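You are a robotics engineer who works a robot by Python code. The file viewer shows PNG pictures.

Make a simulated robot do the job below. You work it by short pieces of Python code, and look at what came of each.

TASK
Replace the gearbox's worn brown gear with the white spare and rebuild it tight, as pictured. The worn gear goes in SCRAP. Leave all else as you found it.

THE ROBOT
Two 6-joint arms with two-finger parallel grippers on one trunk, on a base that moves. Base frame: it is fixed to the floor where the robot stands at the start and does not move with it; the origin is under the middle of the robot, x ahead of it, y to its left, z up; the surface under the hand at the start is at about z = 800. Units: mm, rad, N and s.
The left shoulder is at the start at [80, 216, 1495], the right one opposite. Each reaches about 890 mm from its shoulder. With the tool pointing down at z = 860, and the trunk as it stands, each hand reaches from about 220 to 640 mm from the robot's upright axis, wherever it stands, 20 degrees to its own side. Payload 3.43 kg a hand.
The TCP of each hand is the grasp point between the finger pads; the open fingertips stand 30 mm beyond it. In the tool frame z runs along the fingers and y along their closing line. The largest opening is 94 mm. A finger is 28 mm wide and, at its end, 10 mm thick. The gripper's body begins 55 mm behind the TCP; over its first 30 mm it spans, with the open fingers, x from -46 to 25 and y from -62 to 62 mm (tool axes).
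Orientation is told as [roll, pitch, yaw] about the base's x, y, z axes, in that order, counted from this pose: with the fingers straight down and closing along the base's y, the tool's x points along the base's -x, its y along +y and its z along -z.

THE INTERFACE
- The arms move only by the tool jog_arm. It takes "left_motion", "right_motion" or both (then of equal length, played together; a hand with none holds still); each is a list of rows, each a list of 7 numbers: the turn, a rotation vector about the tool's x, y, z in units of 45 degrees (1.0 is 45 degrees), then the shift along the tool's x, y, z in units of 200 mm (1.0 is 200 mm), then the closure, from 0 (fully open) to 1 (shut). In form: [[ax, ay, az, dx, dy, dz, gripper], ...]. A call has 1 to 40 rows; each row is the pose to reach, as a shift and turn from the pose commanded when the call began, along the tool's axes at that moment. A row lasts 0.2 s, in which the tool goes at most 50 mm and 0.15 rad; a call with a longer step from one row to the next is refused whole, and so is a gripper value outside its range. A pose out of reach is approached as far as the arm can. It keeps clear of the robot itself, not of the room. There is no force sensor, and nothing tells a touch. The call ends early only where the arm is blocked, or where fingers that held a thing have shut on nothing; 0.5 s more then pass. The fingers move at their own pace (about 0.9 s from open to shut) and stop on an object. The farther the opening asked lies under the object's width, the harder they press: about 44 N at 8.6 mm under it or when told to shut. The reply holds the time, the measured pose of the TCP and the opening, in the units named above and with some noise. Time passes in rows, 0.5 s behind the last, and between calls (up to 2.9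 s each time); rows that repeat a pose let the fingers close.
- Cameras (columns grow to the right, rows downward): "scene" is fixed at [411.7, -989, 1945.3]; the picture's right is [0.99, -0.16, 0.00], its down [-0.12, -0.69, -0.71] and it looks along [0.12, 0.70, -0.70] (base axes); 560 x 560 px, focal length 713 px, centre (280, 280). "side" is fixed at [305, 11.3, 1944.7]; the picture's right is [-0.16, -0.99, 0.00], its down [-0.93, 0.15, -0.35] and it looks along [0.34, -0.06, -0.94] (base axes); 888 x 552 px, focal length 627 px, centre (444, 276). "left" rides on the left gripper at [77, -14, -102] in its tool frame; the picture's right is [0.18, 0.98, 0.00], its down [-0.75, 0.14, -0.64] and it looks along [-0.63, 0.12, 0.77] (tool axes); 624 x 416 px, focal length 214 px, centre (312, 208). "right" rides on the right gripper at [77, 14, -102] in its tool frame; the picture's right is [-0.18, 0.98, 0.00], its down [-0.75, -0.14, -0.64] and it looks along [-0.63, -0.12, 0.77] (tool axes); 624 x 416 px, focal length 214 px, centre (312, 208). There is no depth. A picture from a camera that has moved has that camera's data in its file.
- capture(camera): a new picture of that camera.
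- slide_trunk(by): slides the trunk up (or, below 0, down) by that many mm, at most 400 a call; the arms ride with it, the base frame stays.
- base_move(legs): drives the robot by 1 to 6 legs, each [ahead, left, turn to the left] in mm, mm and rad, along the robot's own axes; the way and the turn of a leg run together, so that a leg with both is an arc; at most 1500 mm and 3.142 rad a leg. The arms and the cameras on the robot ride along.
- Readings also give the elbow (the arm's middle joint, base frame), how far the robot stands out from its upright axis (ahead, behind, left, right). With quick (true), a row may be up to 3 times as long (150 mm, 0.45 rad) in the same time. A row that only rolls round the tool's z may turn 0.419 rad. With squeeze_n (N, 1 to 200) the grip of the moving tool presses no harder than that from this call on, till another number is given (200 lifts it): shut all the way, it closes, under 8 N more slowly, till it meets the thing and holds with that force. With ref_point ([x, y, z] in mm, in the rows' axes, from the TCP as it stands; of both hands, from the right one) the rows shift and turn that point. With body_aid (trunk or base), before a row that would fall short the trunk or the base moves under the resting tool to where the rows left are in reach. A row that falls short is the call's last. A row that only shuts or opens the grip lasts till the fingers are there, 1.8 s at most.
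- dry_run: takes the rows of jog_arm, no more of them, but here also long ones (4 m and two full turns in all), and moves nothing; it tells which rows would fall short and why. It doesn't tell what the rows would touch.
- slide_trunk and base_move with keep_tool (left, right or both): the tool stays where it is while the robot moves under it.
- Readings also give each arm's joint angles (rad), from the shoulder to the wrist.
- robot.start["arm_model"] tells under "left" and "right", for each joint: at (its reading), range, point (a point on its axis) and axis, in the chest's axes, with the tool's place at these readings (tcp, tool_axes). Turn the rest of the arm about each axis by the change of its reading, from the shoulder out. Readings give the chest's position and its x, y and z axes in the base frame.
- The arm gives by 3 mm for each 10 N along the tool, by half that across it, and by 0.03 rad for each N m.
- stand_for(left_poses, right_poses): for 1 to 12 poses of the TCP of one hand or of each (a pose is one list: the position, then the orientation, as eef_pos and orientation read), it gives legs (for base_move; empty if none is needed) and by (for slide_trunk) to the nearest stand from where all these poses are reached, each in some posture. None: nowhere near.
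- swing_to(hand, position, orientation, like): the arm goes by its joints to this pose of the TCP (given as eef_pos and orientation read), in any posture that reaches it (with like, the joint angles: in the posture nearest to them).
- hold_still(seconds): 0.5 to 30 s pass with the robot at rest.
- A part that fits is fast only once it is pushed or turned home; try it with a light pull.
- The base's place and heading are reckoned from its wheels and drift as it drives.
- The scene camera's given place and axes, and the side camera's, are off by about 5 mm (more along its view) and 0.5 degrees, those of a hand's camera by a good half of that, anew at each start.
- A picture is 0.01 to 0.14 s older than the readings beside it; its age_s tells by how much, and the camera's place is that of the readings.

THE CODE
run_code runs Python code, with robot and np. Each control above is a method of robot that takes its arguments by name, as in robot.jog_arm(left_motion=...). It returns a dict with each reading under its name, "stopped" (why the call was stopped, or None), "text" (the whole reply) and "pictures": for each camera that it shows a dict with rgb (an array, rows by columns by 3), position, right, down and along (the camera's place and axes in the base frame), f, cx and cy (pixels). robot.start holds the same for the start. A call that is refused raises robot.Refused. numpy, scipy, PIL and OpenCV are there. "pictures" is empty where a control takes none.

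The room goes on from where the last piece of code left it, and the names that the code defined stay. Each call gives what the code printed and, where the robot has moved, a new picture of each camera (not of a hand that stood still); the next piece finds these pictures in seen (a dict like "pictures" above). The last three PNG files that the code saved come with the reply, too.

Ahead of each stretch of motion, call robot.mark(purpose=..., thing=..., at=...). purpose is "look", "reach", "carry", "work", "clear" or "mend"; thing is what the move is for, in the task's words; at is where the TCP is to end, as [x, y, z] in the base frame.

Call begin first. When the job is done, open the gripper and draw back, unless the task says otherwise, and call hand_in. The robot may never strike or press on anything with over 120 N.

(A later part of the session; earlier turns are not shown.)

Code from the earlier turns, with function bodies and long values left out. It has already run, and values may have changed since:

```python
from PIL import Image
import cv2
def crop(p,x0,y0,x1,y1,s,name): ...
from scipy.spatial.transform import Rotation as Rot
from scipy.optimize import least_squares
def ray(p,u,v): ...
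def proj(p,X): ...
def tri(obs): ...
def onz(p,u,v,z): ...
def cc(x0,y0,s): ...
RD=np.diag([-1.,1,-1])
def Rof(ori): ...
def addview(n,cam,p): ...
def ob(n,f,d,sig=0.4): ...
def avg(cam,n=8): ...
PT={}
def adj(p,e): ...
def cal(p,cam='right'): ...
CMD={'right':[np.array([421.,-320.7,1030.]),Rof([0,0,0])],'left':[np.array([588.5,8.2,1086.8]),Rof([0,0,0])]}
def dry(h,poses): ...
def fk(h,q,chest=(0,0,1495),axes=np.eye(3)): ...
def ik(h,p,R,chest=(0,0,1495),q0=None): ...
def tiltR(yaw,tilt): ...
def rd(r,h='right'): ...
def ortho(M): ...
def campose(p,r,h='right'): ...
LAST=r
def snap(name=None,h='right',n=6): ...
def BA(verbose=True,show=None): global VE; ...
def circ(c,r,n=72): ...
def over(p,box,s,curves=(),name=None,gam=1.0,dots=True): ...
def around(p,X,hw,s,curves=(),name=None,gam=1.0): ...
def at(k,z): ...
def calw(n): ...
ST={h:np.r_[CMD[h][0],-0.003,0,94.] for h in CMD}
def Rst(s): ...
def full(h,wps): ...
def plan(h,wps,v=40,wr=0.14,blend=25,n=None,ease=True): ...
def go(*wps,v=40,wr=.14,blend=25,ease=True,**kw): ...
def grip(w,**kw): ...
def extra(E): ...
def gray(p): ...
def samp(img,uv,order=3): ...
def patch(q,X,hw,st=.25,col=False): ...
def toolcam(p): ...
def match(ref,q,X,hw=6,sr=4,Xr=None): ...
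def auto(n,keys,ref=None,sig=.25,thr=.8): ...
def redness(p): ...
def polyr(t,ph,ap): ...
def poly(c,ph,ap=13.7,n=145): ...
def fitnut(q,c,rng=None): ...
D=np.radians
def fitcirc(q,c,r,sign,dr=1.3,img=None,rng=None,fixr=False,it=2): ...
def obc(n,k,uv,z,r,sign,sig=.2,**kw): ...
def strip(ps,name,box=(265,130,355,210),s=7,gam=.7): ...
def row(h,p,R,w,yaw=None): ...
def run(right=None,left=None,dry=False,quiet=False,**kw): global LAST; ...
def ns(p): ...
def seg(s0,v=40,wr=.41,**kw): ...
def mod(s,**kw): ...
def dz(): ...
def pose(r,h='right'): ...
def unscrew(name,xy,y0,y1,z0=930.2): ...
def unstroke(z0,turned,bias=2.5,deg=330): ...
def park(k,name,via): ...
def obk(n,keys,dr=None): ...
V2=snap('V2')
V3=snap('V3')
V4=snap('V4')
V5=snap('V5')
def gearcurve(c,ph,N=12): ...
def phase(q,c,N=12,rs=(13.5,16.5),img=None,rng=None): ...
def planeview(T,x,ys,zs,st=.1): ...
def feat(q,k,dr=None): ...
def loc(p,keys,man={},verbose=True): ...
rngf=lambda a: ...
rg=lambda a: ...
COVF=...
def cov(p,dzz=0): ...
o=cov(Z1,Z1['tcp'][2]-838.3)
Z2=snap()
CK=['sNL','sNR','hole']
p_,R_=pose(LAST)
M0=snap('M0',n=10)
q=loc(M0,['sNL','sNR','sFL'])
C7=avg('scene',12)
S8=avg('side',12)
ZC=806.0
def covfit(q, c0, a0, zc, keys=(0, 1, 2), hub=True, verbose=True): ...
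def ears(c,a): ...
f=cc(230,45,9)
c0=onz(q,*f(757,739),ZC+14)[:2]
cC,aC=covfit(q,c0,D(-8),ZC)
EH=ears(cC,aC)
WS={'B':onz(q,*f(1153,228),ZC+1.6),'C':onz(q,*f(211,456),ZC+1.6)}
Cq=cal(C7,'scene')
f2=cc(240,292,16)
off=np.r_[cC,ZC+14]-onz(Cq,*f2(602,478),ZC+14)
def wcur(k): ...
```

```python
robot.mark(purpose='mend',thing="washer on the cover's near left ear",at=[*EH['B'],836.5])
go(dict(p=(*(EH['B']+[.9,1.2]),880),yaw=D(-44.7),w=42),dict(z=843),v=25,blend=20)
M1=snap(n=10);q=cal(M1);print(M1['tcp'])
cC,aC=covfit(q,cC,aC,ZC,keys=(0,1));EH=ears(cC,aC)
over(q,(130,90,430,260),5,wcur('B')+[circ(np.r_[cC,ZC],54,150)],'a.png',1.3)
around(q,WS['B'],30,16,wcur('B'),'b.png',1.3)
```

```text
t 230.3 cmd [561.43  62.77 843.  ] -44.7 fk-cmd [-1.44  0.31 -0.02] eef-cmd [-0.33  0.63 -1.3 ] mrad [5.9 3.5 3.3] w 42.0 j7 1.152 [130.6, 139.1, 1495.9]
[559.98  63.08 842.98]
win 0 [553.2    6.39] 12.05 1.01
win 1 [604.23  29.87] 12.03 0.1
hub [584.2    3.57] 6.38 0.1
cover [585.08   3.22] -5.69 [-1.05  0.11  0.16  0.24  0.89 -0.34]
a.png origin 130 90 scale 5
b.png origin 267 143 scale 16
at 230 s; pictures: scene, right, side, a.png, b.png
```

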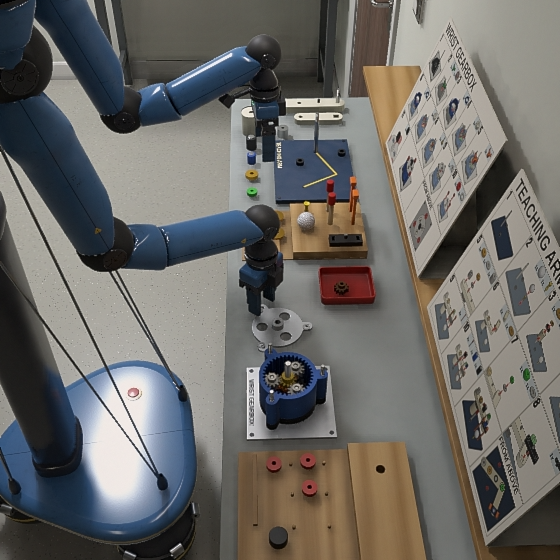

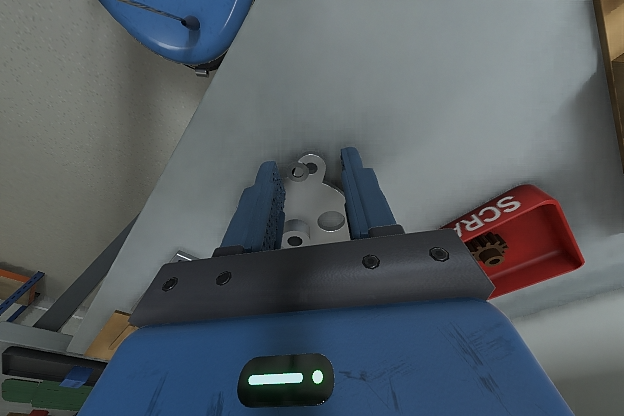

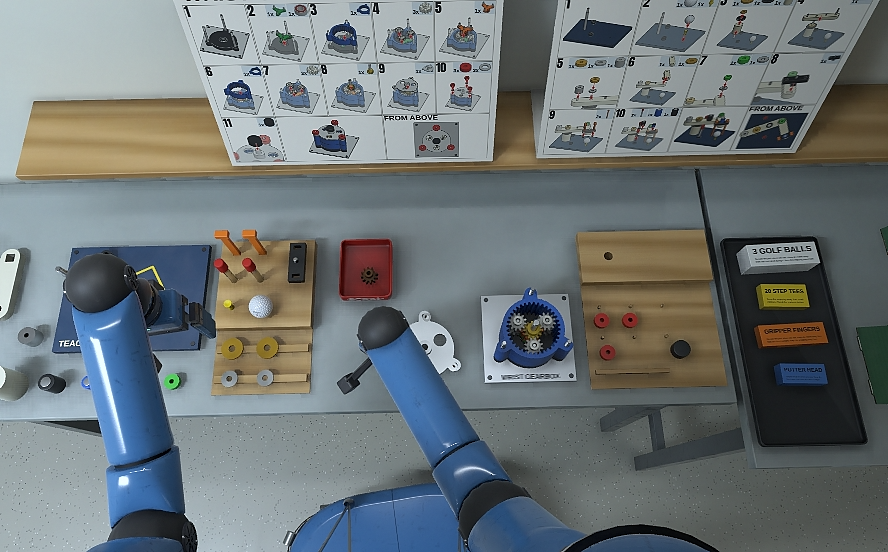

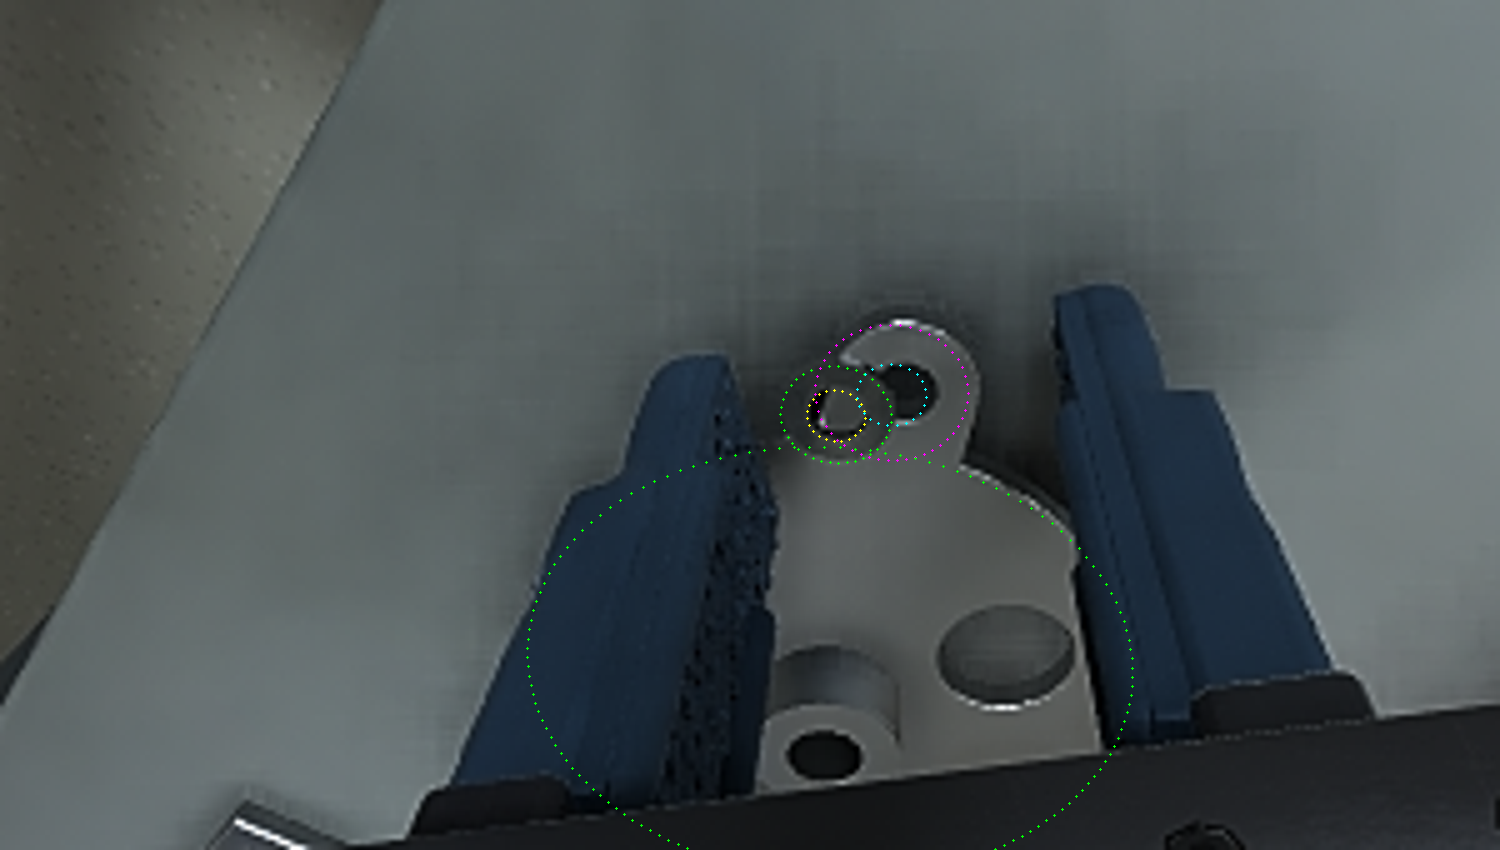

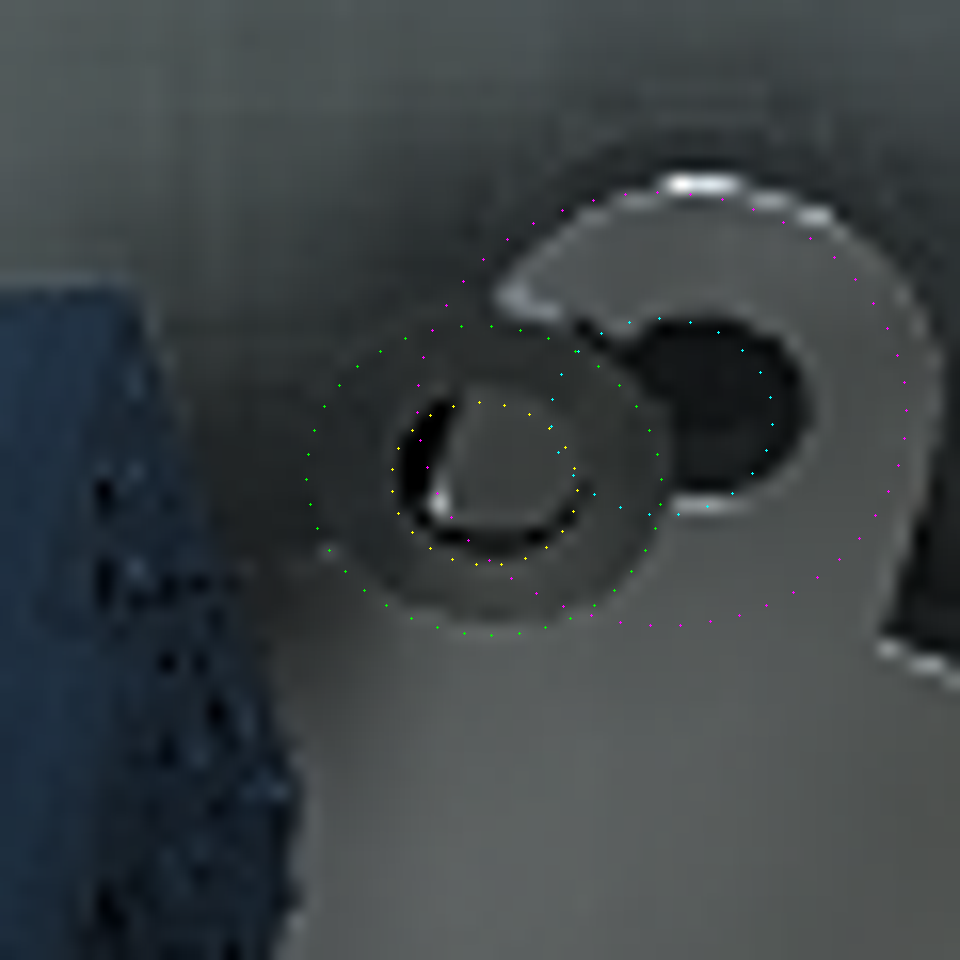

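```python
cC,aC=np.array([584.58,2.58]),D(-7.82);EH=ears(cC,aC)
f=cc(267,143,16);T=toolcam(M1);h=M1['tcp'][2]-ZC
eh=onz(T,*f(702,408),h);ew=onz(T,*f(491,470),h-1.6);print(eh,ew)
xy=ST['right'][:2]+(M1['R']@np.r_[eh[:2],0])[:2]*.8
go(dict(p=(*xy,837)),v=3)
go(dict(z=834.6),v=1)
M2=snap(n=10);print(M2['tcp'])
def tv(p,h,name=None,gam=.8,ex=()): return over(toolcam(p),(270,140,350,205),14,[circ((0,0,h-1.6),8,40),circ((0,0,h-1.6),4.2,24),circ((0,0,h),5,24),circ((0,0,h),11,50),*ex],name,gam)
tv(M2,30,'a.png');
```

```text
[-0.52 -0.26 36.98] [ -0.93 -10.02  35.38]
t 231.2 cmd [561.57  62.33 837.  ] -44.7 fk-cmd [-0.16 -0.32  0.69] eef-cmd [ 0.83 -0.23 -0.7 ] mrad [6.2 2.6 1.2] w 42.0 j7 1.15 [130.9, 139.1, 1495.9]
t 232.6 cmd [561.57  62.33 834.6 ] -44.7 fk-cmd [-0.9  -0.5   1.48] eef-cmd [-0.67  1.17  2.  ] mrad [-2.4  5.7  2.5] w 42.0 j7 1.154 [130.5, 138.5, 1493.3]
[560.67  61.83 836.08]
a.png origin 270 140 scale 14
at 233 s; pictures: scene, right, side, a.png
```

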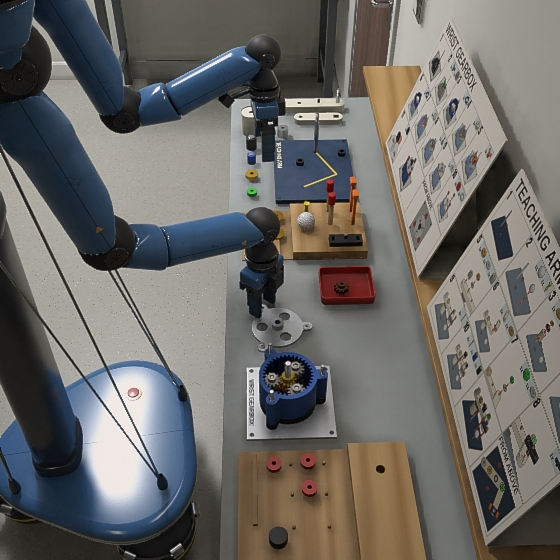

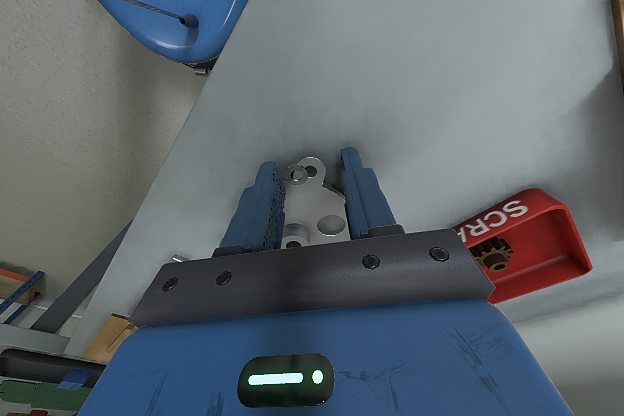

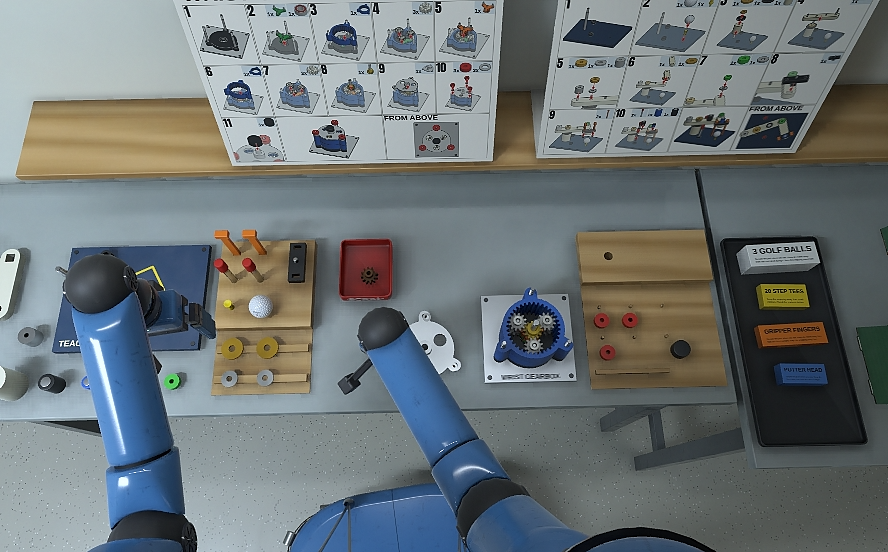

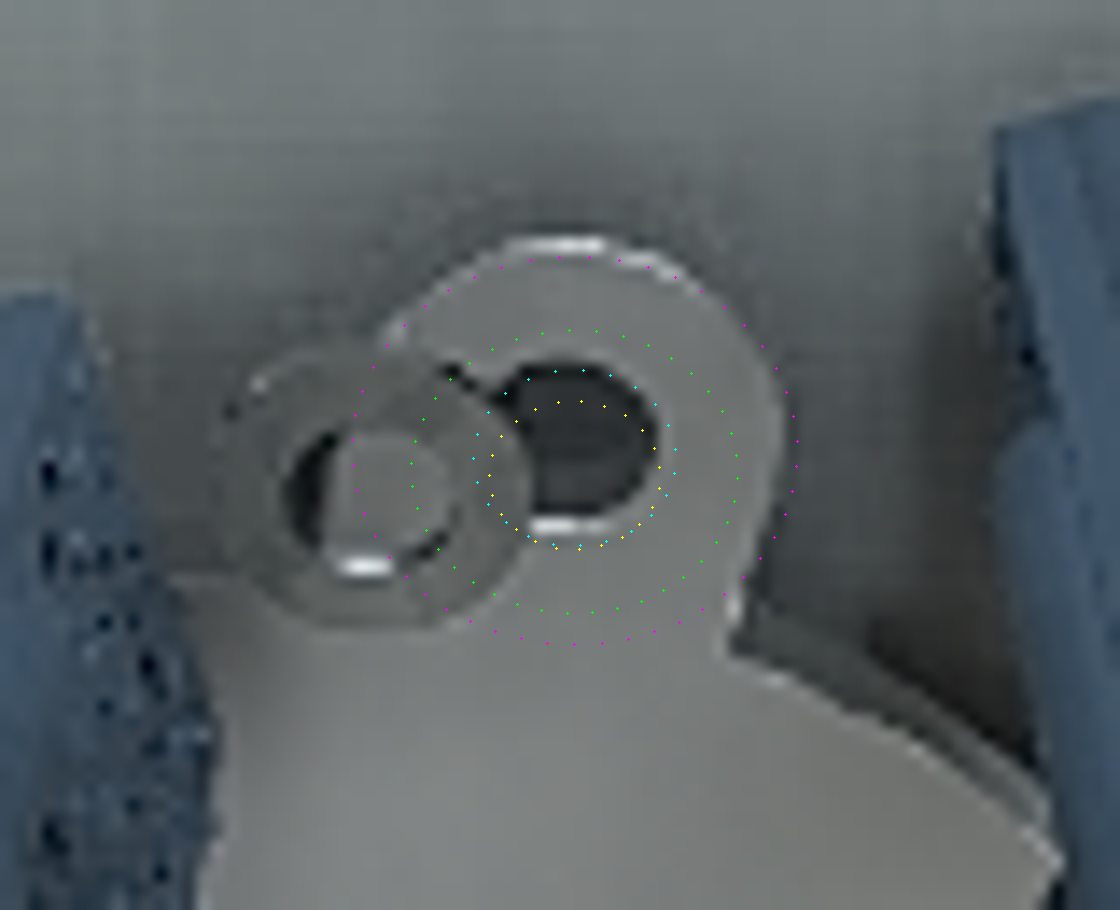

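```python
s=mod(ST['right'],x=561.0,y=62.2,z=836.3);run([s,s])
M3=snap();print(M3['tcp'])
ims=[tv(M3,M3['tcp'][2]-ZC)]
if 836.2<M3['tcp'][2]<836.95:
    grip(0,squeeze_n=5);M4=snap(n=10);print(M4['tcp']);ims.append(tv(M4,M4['tcp'][2]-ZC))
Image.fromarray(np.vstack([i[150:750] for i in ims])).save('a.png')
```

```text
t 233.1 cmd [561.   62.2 836.3] -44.7 fk-cmd [-1.2  -0.28  0.62] eef-cmd [ 0.9 -0.2 -1.4] mrad [0.6 3.6 4.1] w 42.3 j7 1.152 [130.8, 138.5, 1494.1]
[559.8   61.92 836.92]
t 235.7 cmd [561.   62.2 836.3] -44.7 fk-cmd [-1.71 -0.91  0.03] eef-cmd [ 0.7 -0.1 -1.4] mrad [ 0.2 -0.8  2.5] w 14.4 j7 1.154 [130.5, 138.4, 1494.2]
[559.29  61.29 836.33]
at 236 s; pictures: scene, right, side, a.png
```

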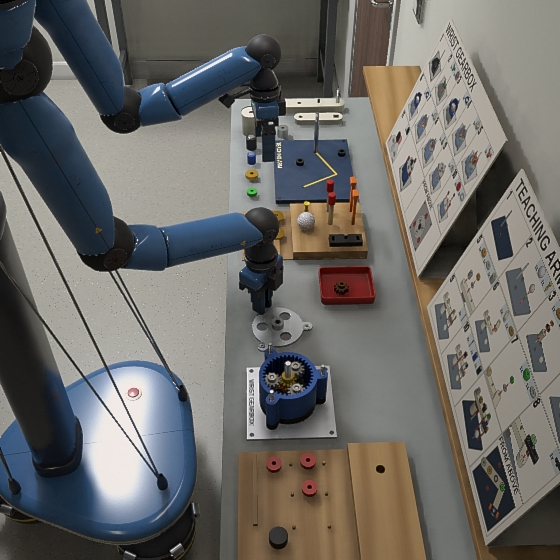

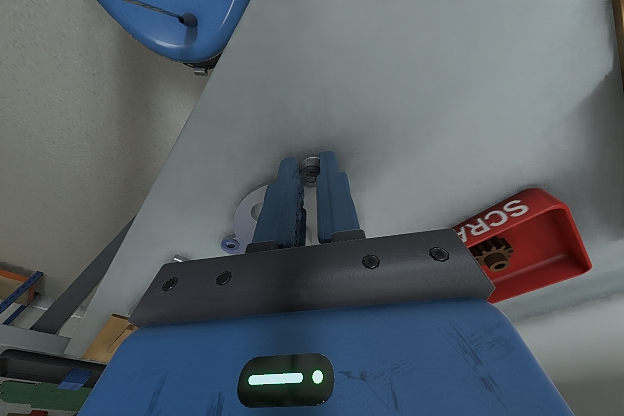

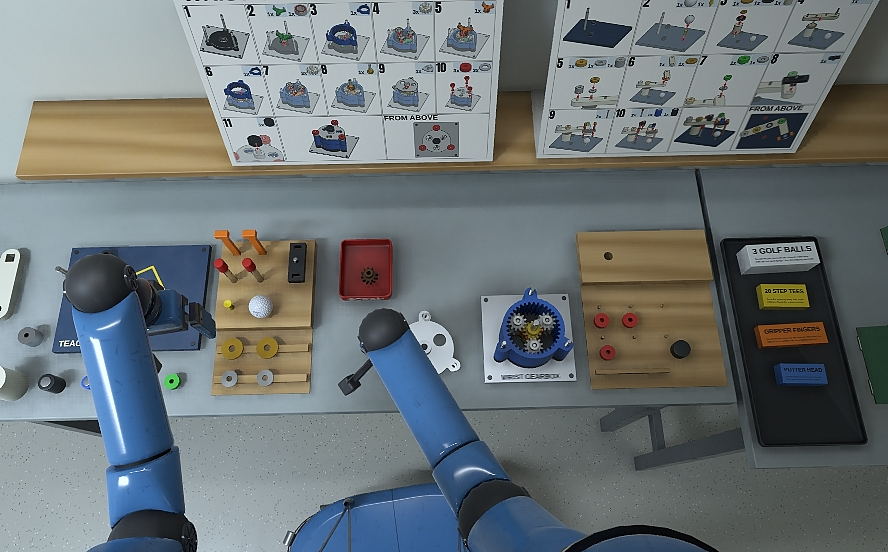

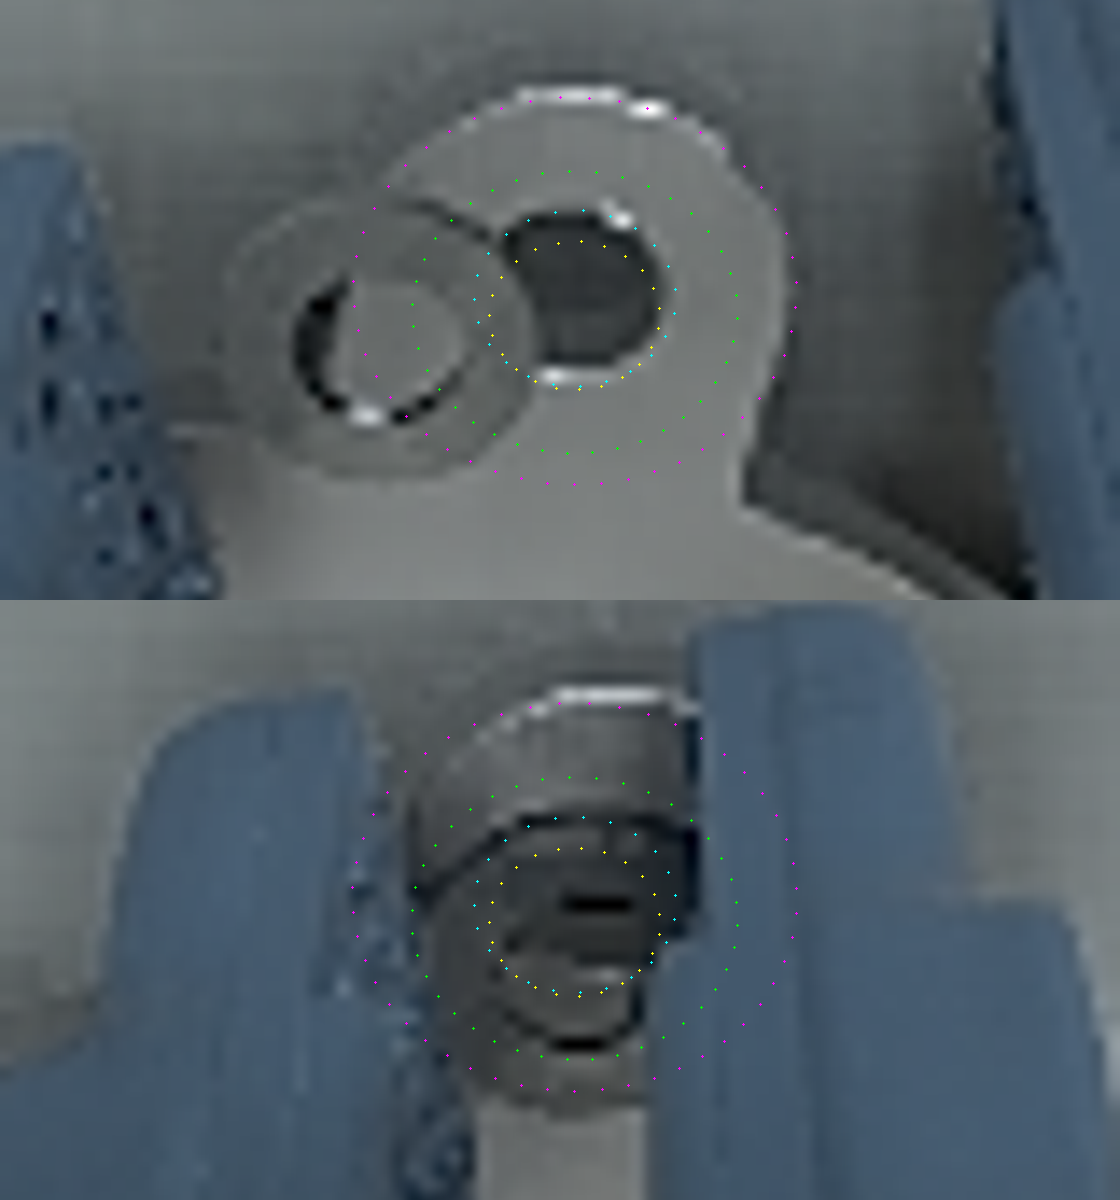

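```python
def tp(p,h,cs=(),hw=16,st=.04,gam=.7):
    T=toolcam(p);a=patch(T,np.array([0,0,h]),hw,st,True);a=np.clip(a/np.percentile(a,98),0,1)**gam*255;a=a.astype(np.uint8).copy()
    for i,(c,r) in enumerate(cs):
        for x,y,_ in circ((*c,0),r,48): cv2.circle(a,(int(round((hw-y)/st)),int(round((hw-x)/st))),1,[(0,255,0),(255,255,0),(0,255,255),(255,0,255)][i%4],-1)
    return a[:,::-1]
T=toolcam(M4);h=M4['tcp'][2]-ZC
e3=fitcirc(toolcam(M3),(0,0,M3['tcp'][2]-ZC),11,-1,dr=1.5,it=3,rng=lambda t:np.cos(t-.5)>-.1);print(e3)
e4=fitcirc(T,(.7,1.2,h),e3[1],-1,dr=1.2,it=3,rng=lambda t:np.cos(t+.3)>.8,fixr=True);print(e4)
w4=fitcirc(T,(-3.2,0.3,h-1.6),8,1,dr=1,it=3,rng=lambda t:np.cos(t-np.pi+.15)>.85,fixr=True);print(w4)
Image.fromarray(np.hstack([tp(M4,h,[(e4[0][:2],e3[1]),(e4[0][:2],4.9)]),tp(M4,h-1.6,[(w4[0][:2],8),(w4[0][:2],4.2)])])).save('a.png')
over(M4,(205,140,375,265),8,[],'b.png',.8);
```

```text
(array([ 0.81, -0.  , 30.92]), np.float64(10.718844837703077), np.float64(0.11918293544238878))
(array([ 0.78,  2.47, 30.33]), np.float64(10.718844837703077), np.float64(0.05010713649644494))
(array([-3.58, -0.92, 28.73]), np.float64(8.0), np.float64(0.16339148176329488))
b.png origin 205 140 scale 8
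at 236 s; pictures: a.png, b.png
```

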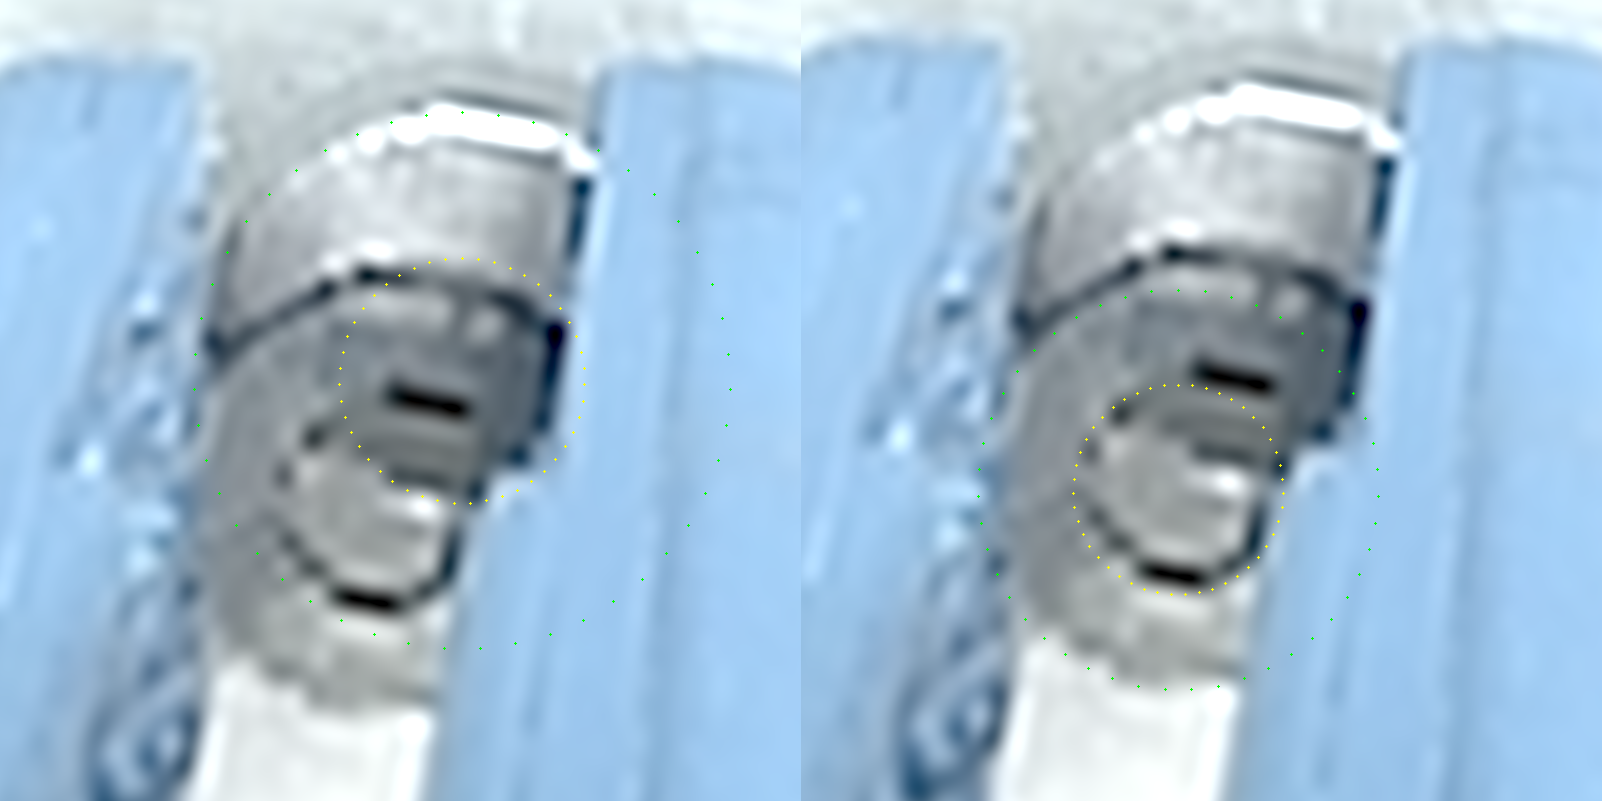

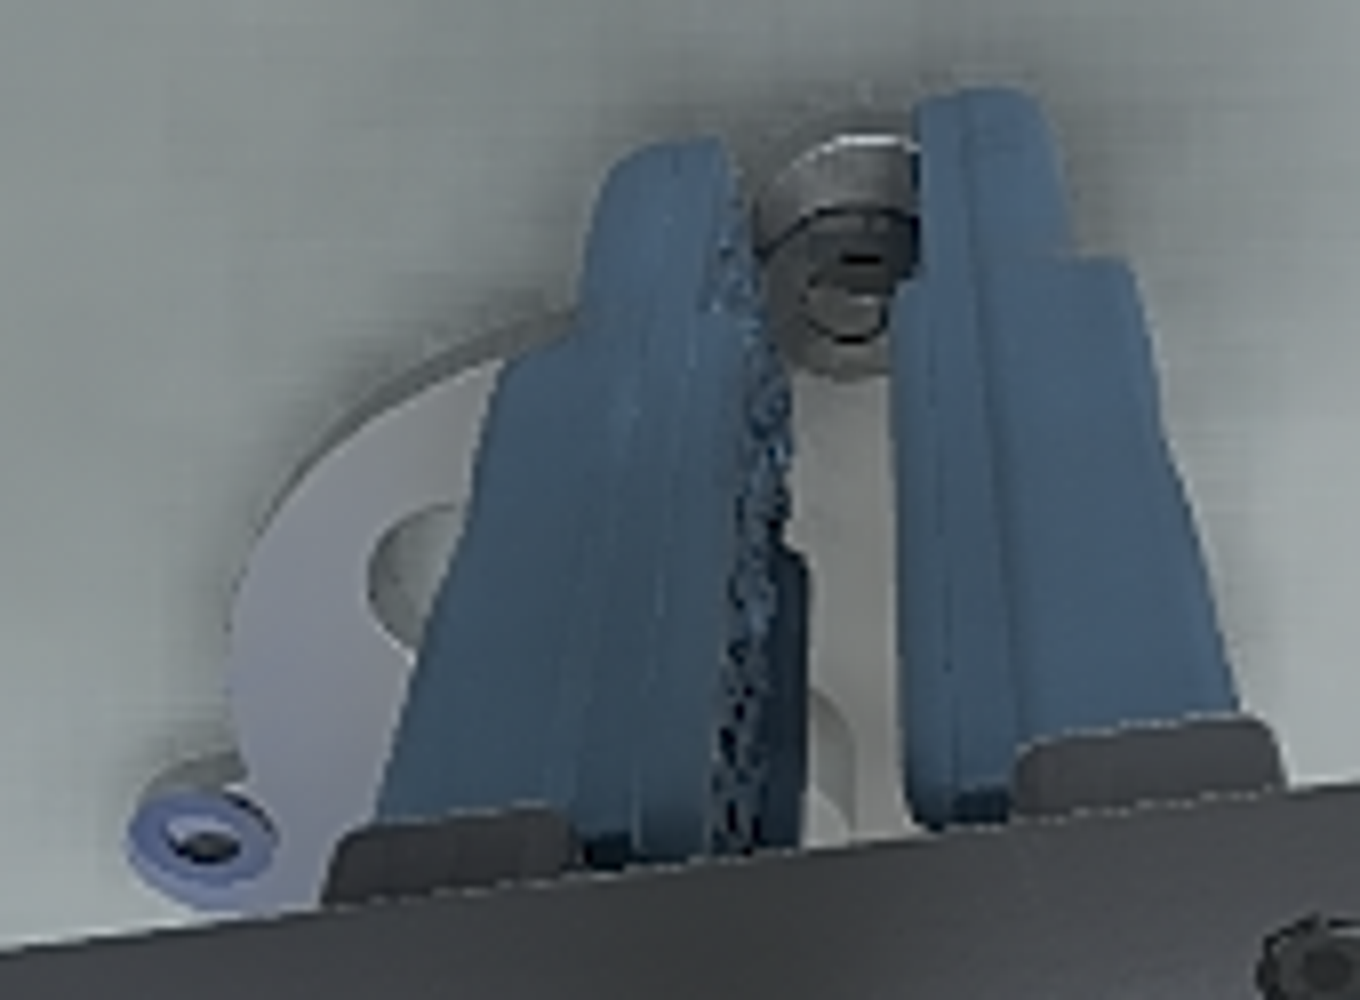

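```python
def tshift(d,z=None,n=3):
    s=ST['right'].copy();e=s.copy();e[:2]+=(CMD['right'][1]@np.r_[d,0])[:2]
    t=[]
    for i in range(1,n+1):
        x=s+(e-s)*i/n
        if z is not None: x[2]=z
        t.append(x)
    return run(t)
tshift((4.0,2.2),z=837.1,n=4)
M5=snap(n=10);print(M5['tcp']);T=toolcam(M5);h=M5['tcp'][2]-ZC
e5=fitcirc(T,(-3.4,0,h),10.72,-1,dr=1.5,it=3,rng=lambda t:np.cos(t+.1)>.75,fixr=True);print(e5)
Image.fromarray(np.hstack([tp(M5,h,[(e5[0][:2],10.72),(e5[0][:2],4.9)]),tp(M5,28.73,[((-3.6,-.1),8),((-3.6,-.1),4.2)])])).save('a.png')
```

```text
t 236.8 cmd [559.7   66.58 837.1 ] -44.7 fk-cmd [-1.74 -0.94  0.44] eef-cmd [ 1.1  -0.98  1.1 ] mrad [ 0.2 -0.8  2.5] w 14.4 j7 1.166 [130.6, 138.4, 1494.2]
[557.96  65.64 837.54]
(array([-2.95, -0.85, 31.54]), np.float64(10.72), np.float64(0.33907209208137346))
at 237 s; pictures: scene, right, side, a.png
```

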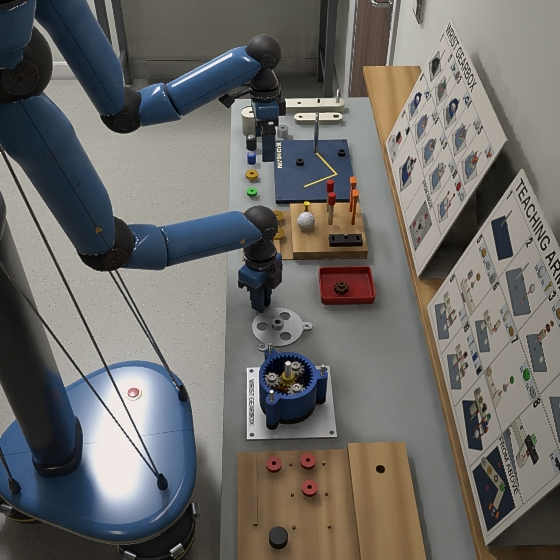

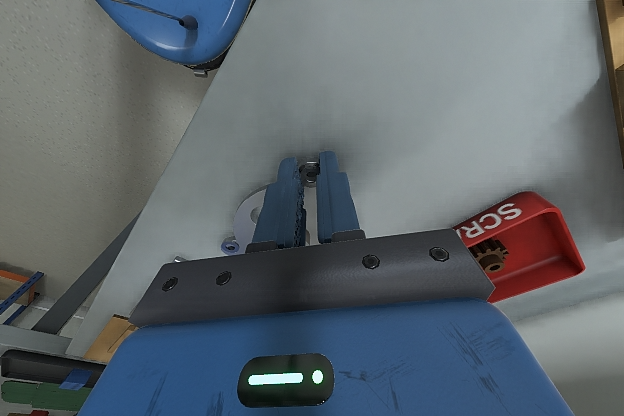

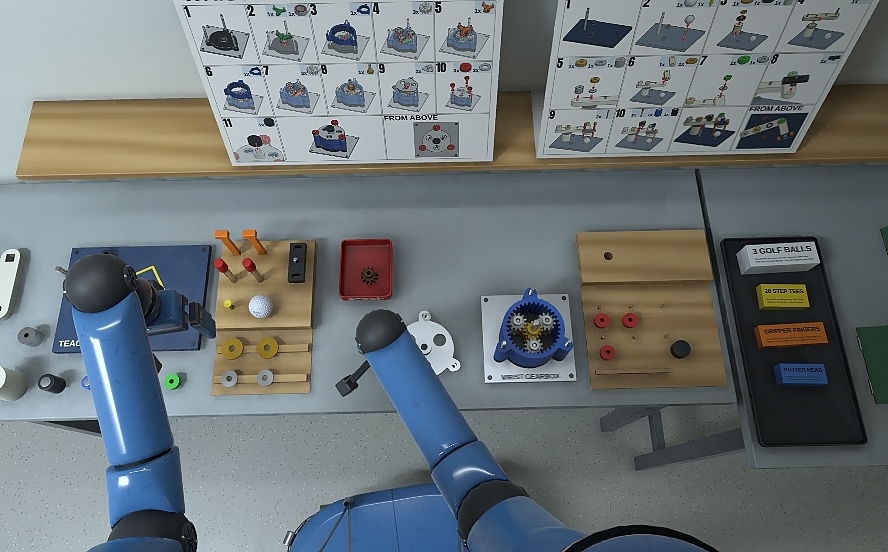

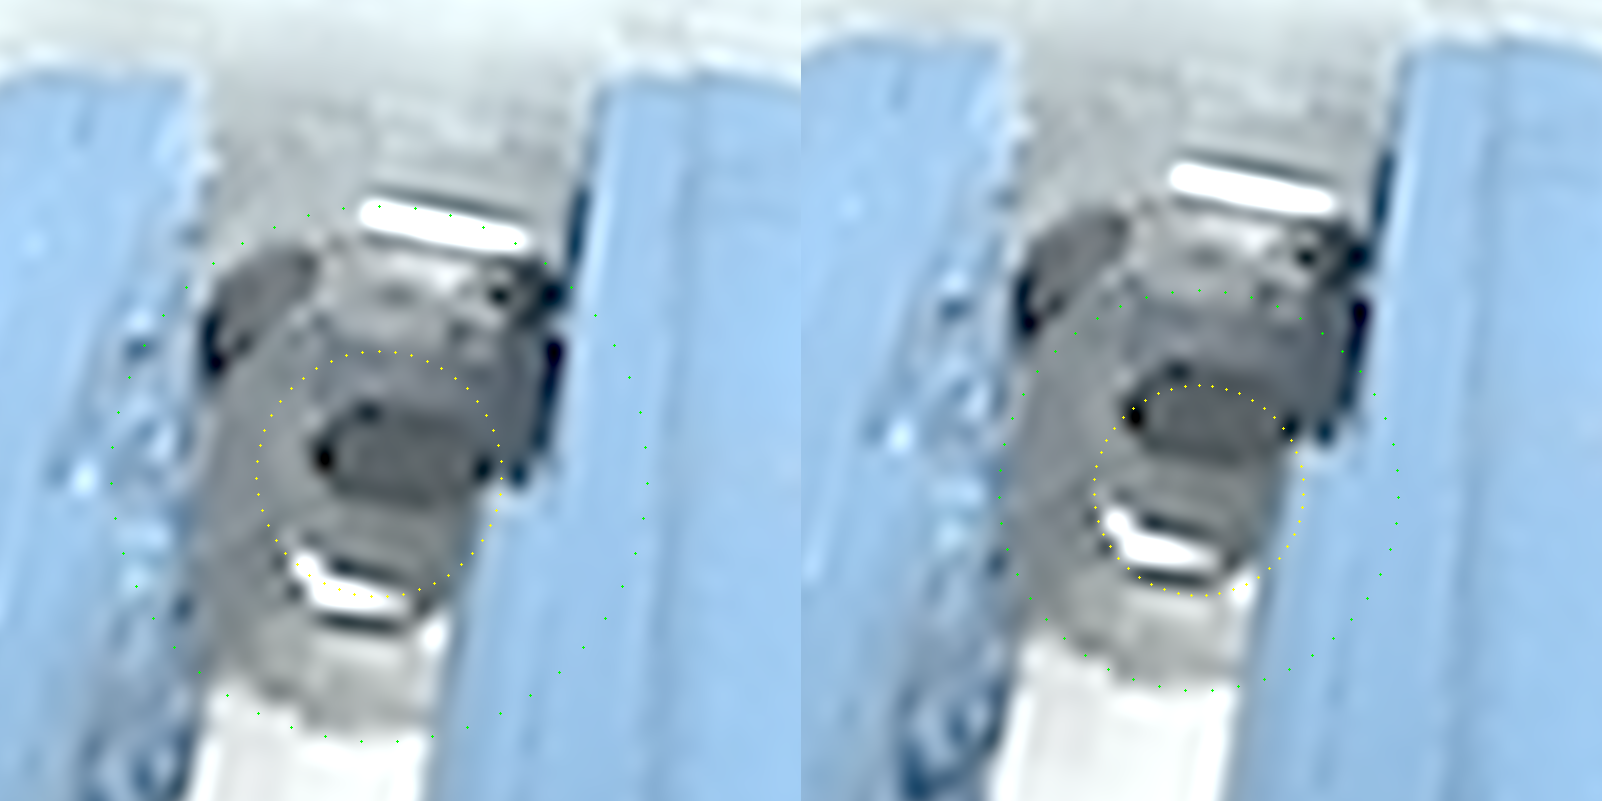

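```python
s=mod(ST['right'],z=836.4);run([s,s,mod(s,w=32)])
M6=snap(n=10);print(M6['tcp']);T=toolcam(M6);h=M6['tcp'][2]-ZC
e6=fitcirc(T,(-3.4,0,h),10.72,-1,dr=1.2,it=3,rng=lambda t:np.cos(t-.4)>-.1);w6=fitcirc(T,(-3.6,0,h-1.6),4.2,1,dr=1.2,it=3);w6o=fitcirc(T,(-3.6,0,h-1.6),8,1,dr=1,it=3,rng=lambda t:np.cos(t)<.1);print(e6,w6,w6o)
Image.fromarray(np.hstack([tp(M6,h,[(e6[0][:2],e6[1])]),tp(M6,h-1.6,[(e6[0][:2],8),(e6[0][:2],4.2)])])).save('a.png')
```

```text
t 238.3 cmd [559.7   66.58 836.4 ] -44.7 fk-cmd [-1.97 -1.04  0.77] eef-cmd [-0.9  -0.18  0.5 ] mrad [ 0.6 -1.8  4.5] w 31.3 j7 1.164 [130.6, 138.5, 1494.2]
[557.73  65.54 837.17]
(array([-4.29, -0.36, 31.17]), np.float64(11.19673355709103), np.float64(0.19616284116173333)) (array([-2.36,  0.04, 29.57]), np.float64(4.14283220861952), np.float64(0.0965064300350913)) (array([-1.36,  0.22, 29.57]), np.float64(8.629240408442149), np.float64(0.10753041127442309))
at 238 s; pictures: scene, right, side, a.png
```

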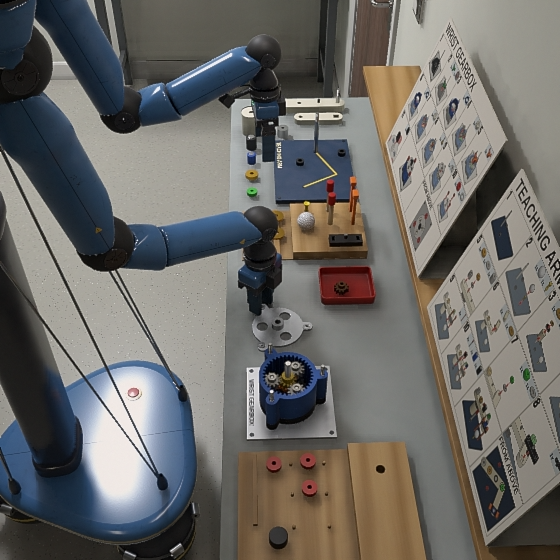

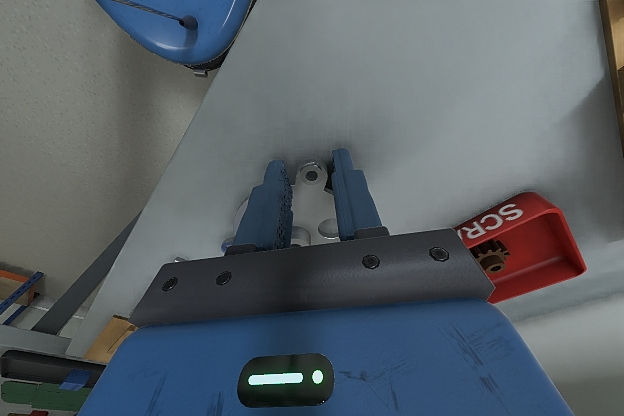

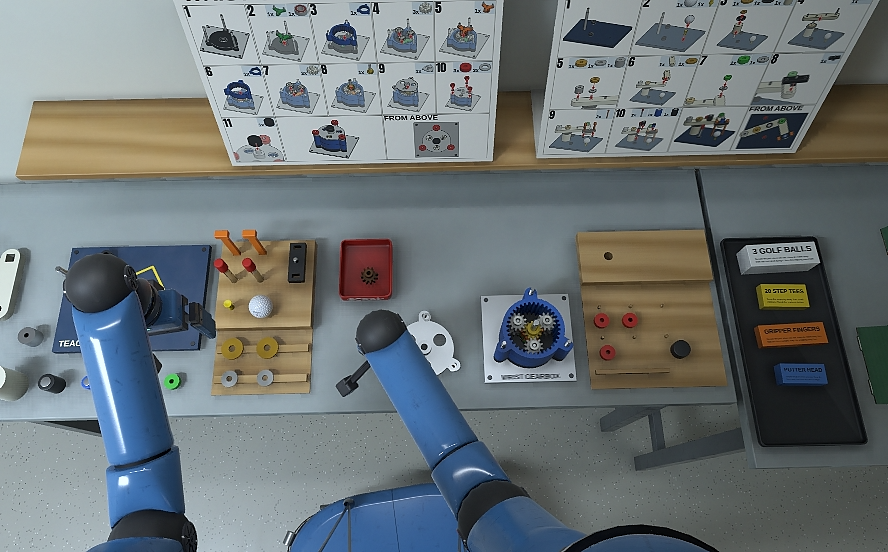

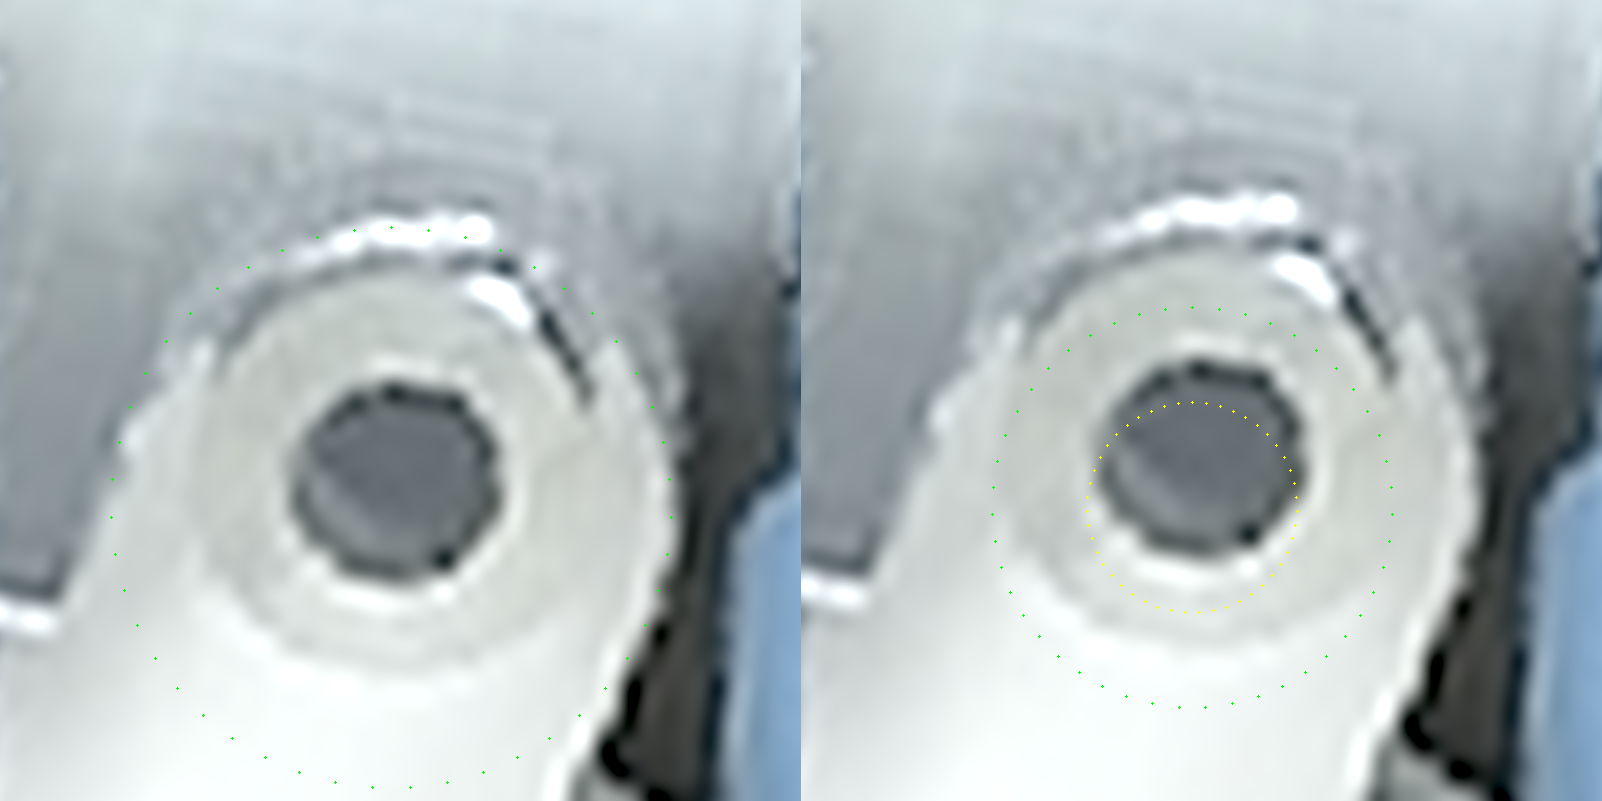

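```python
s=mod(ST['right'],z=836.0);run([s,mod(s,w=0)])
M7=snap(n=10);print(M7['tcp']);h=M7['tcp'][2]-ZC
Image.fromarray(np.hstack([tp(M7,h,[((-4.4,-.2),11.2)]),tp(M7,h-1.6,[(w6[0][:2],8),(w6[0][:2],4.2)])])).save('a.png')
```

```text
t 240.0 cmd [559.7   66.58 836.  ] -44.7 fk-cmd [-1.01 -1.08  0.78] eef-cmd [-0.5  -0.08  0.4 ] mrad [-1.2 -2.5  2.9] w 14.3 j7 1.166 [130.4, 138.4, 1494.2]
[558.7   65.5  836.78]
at 240 s; pictures: scene, right, side, a.png
```

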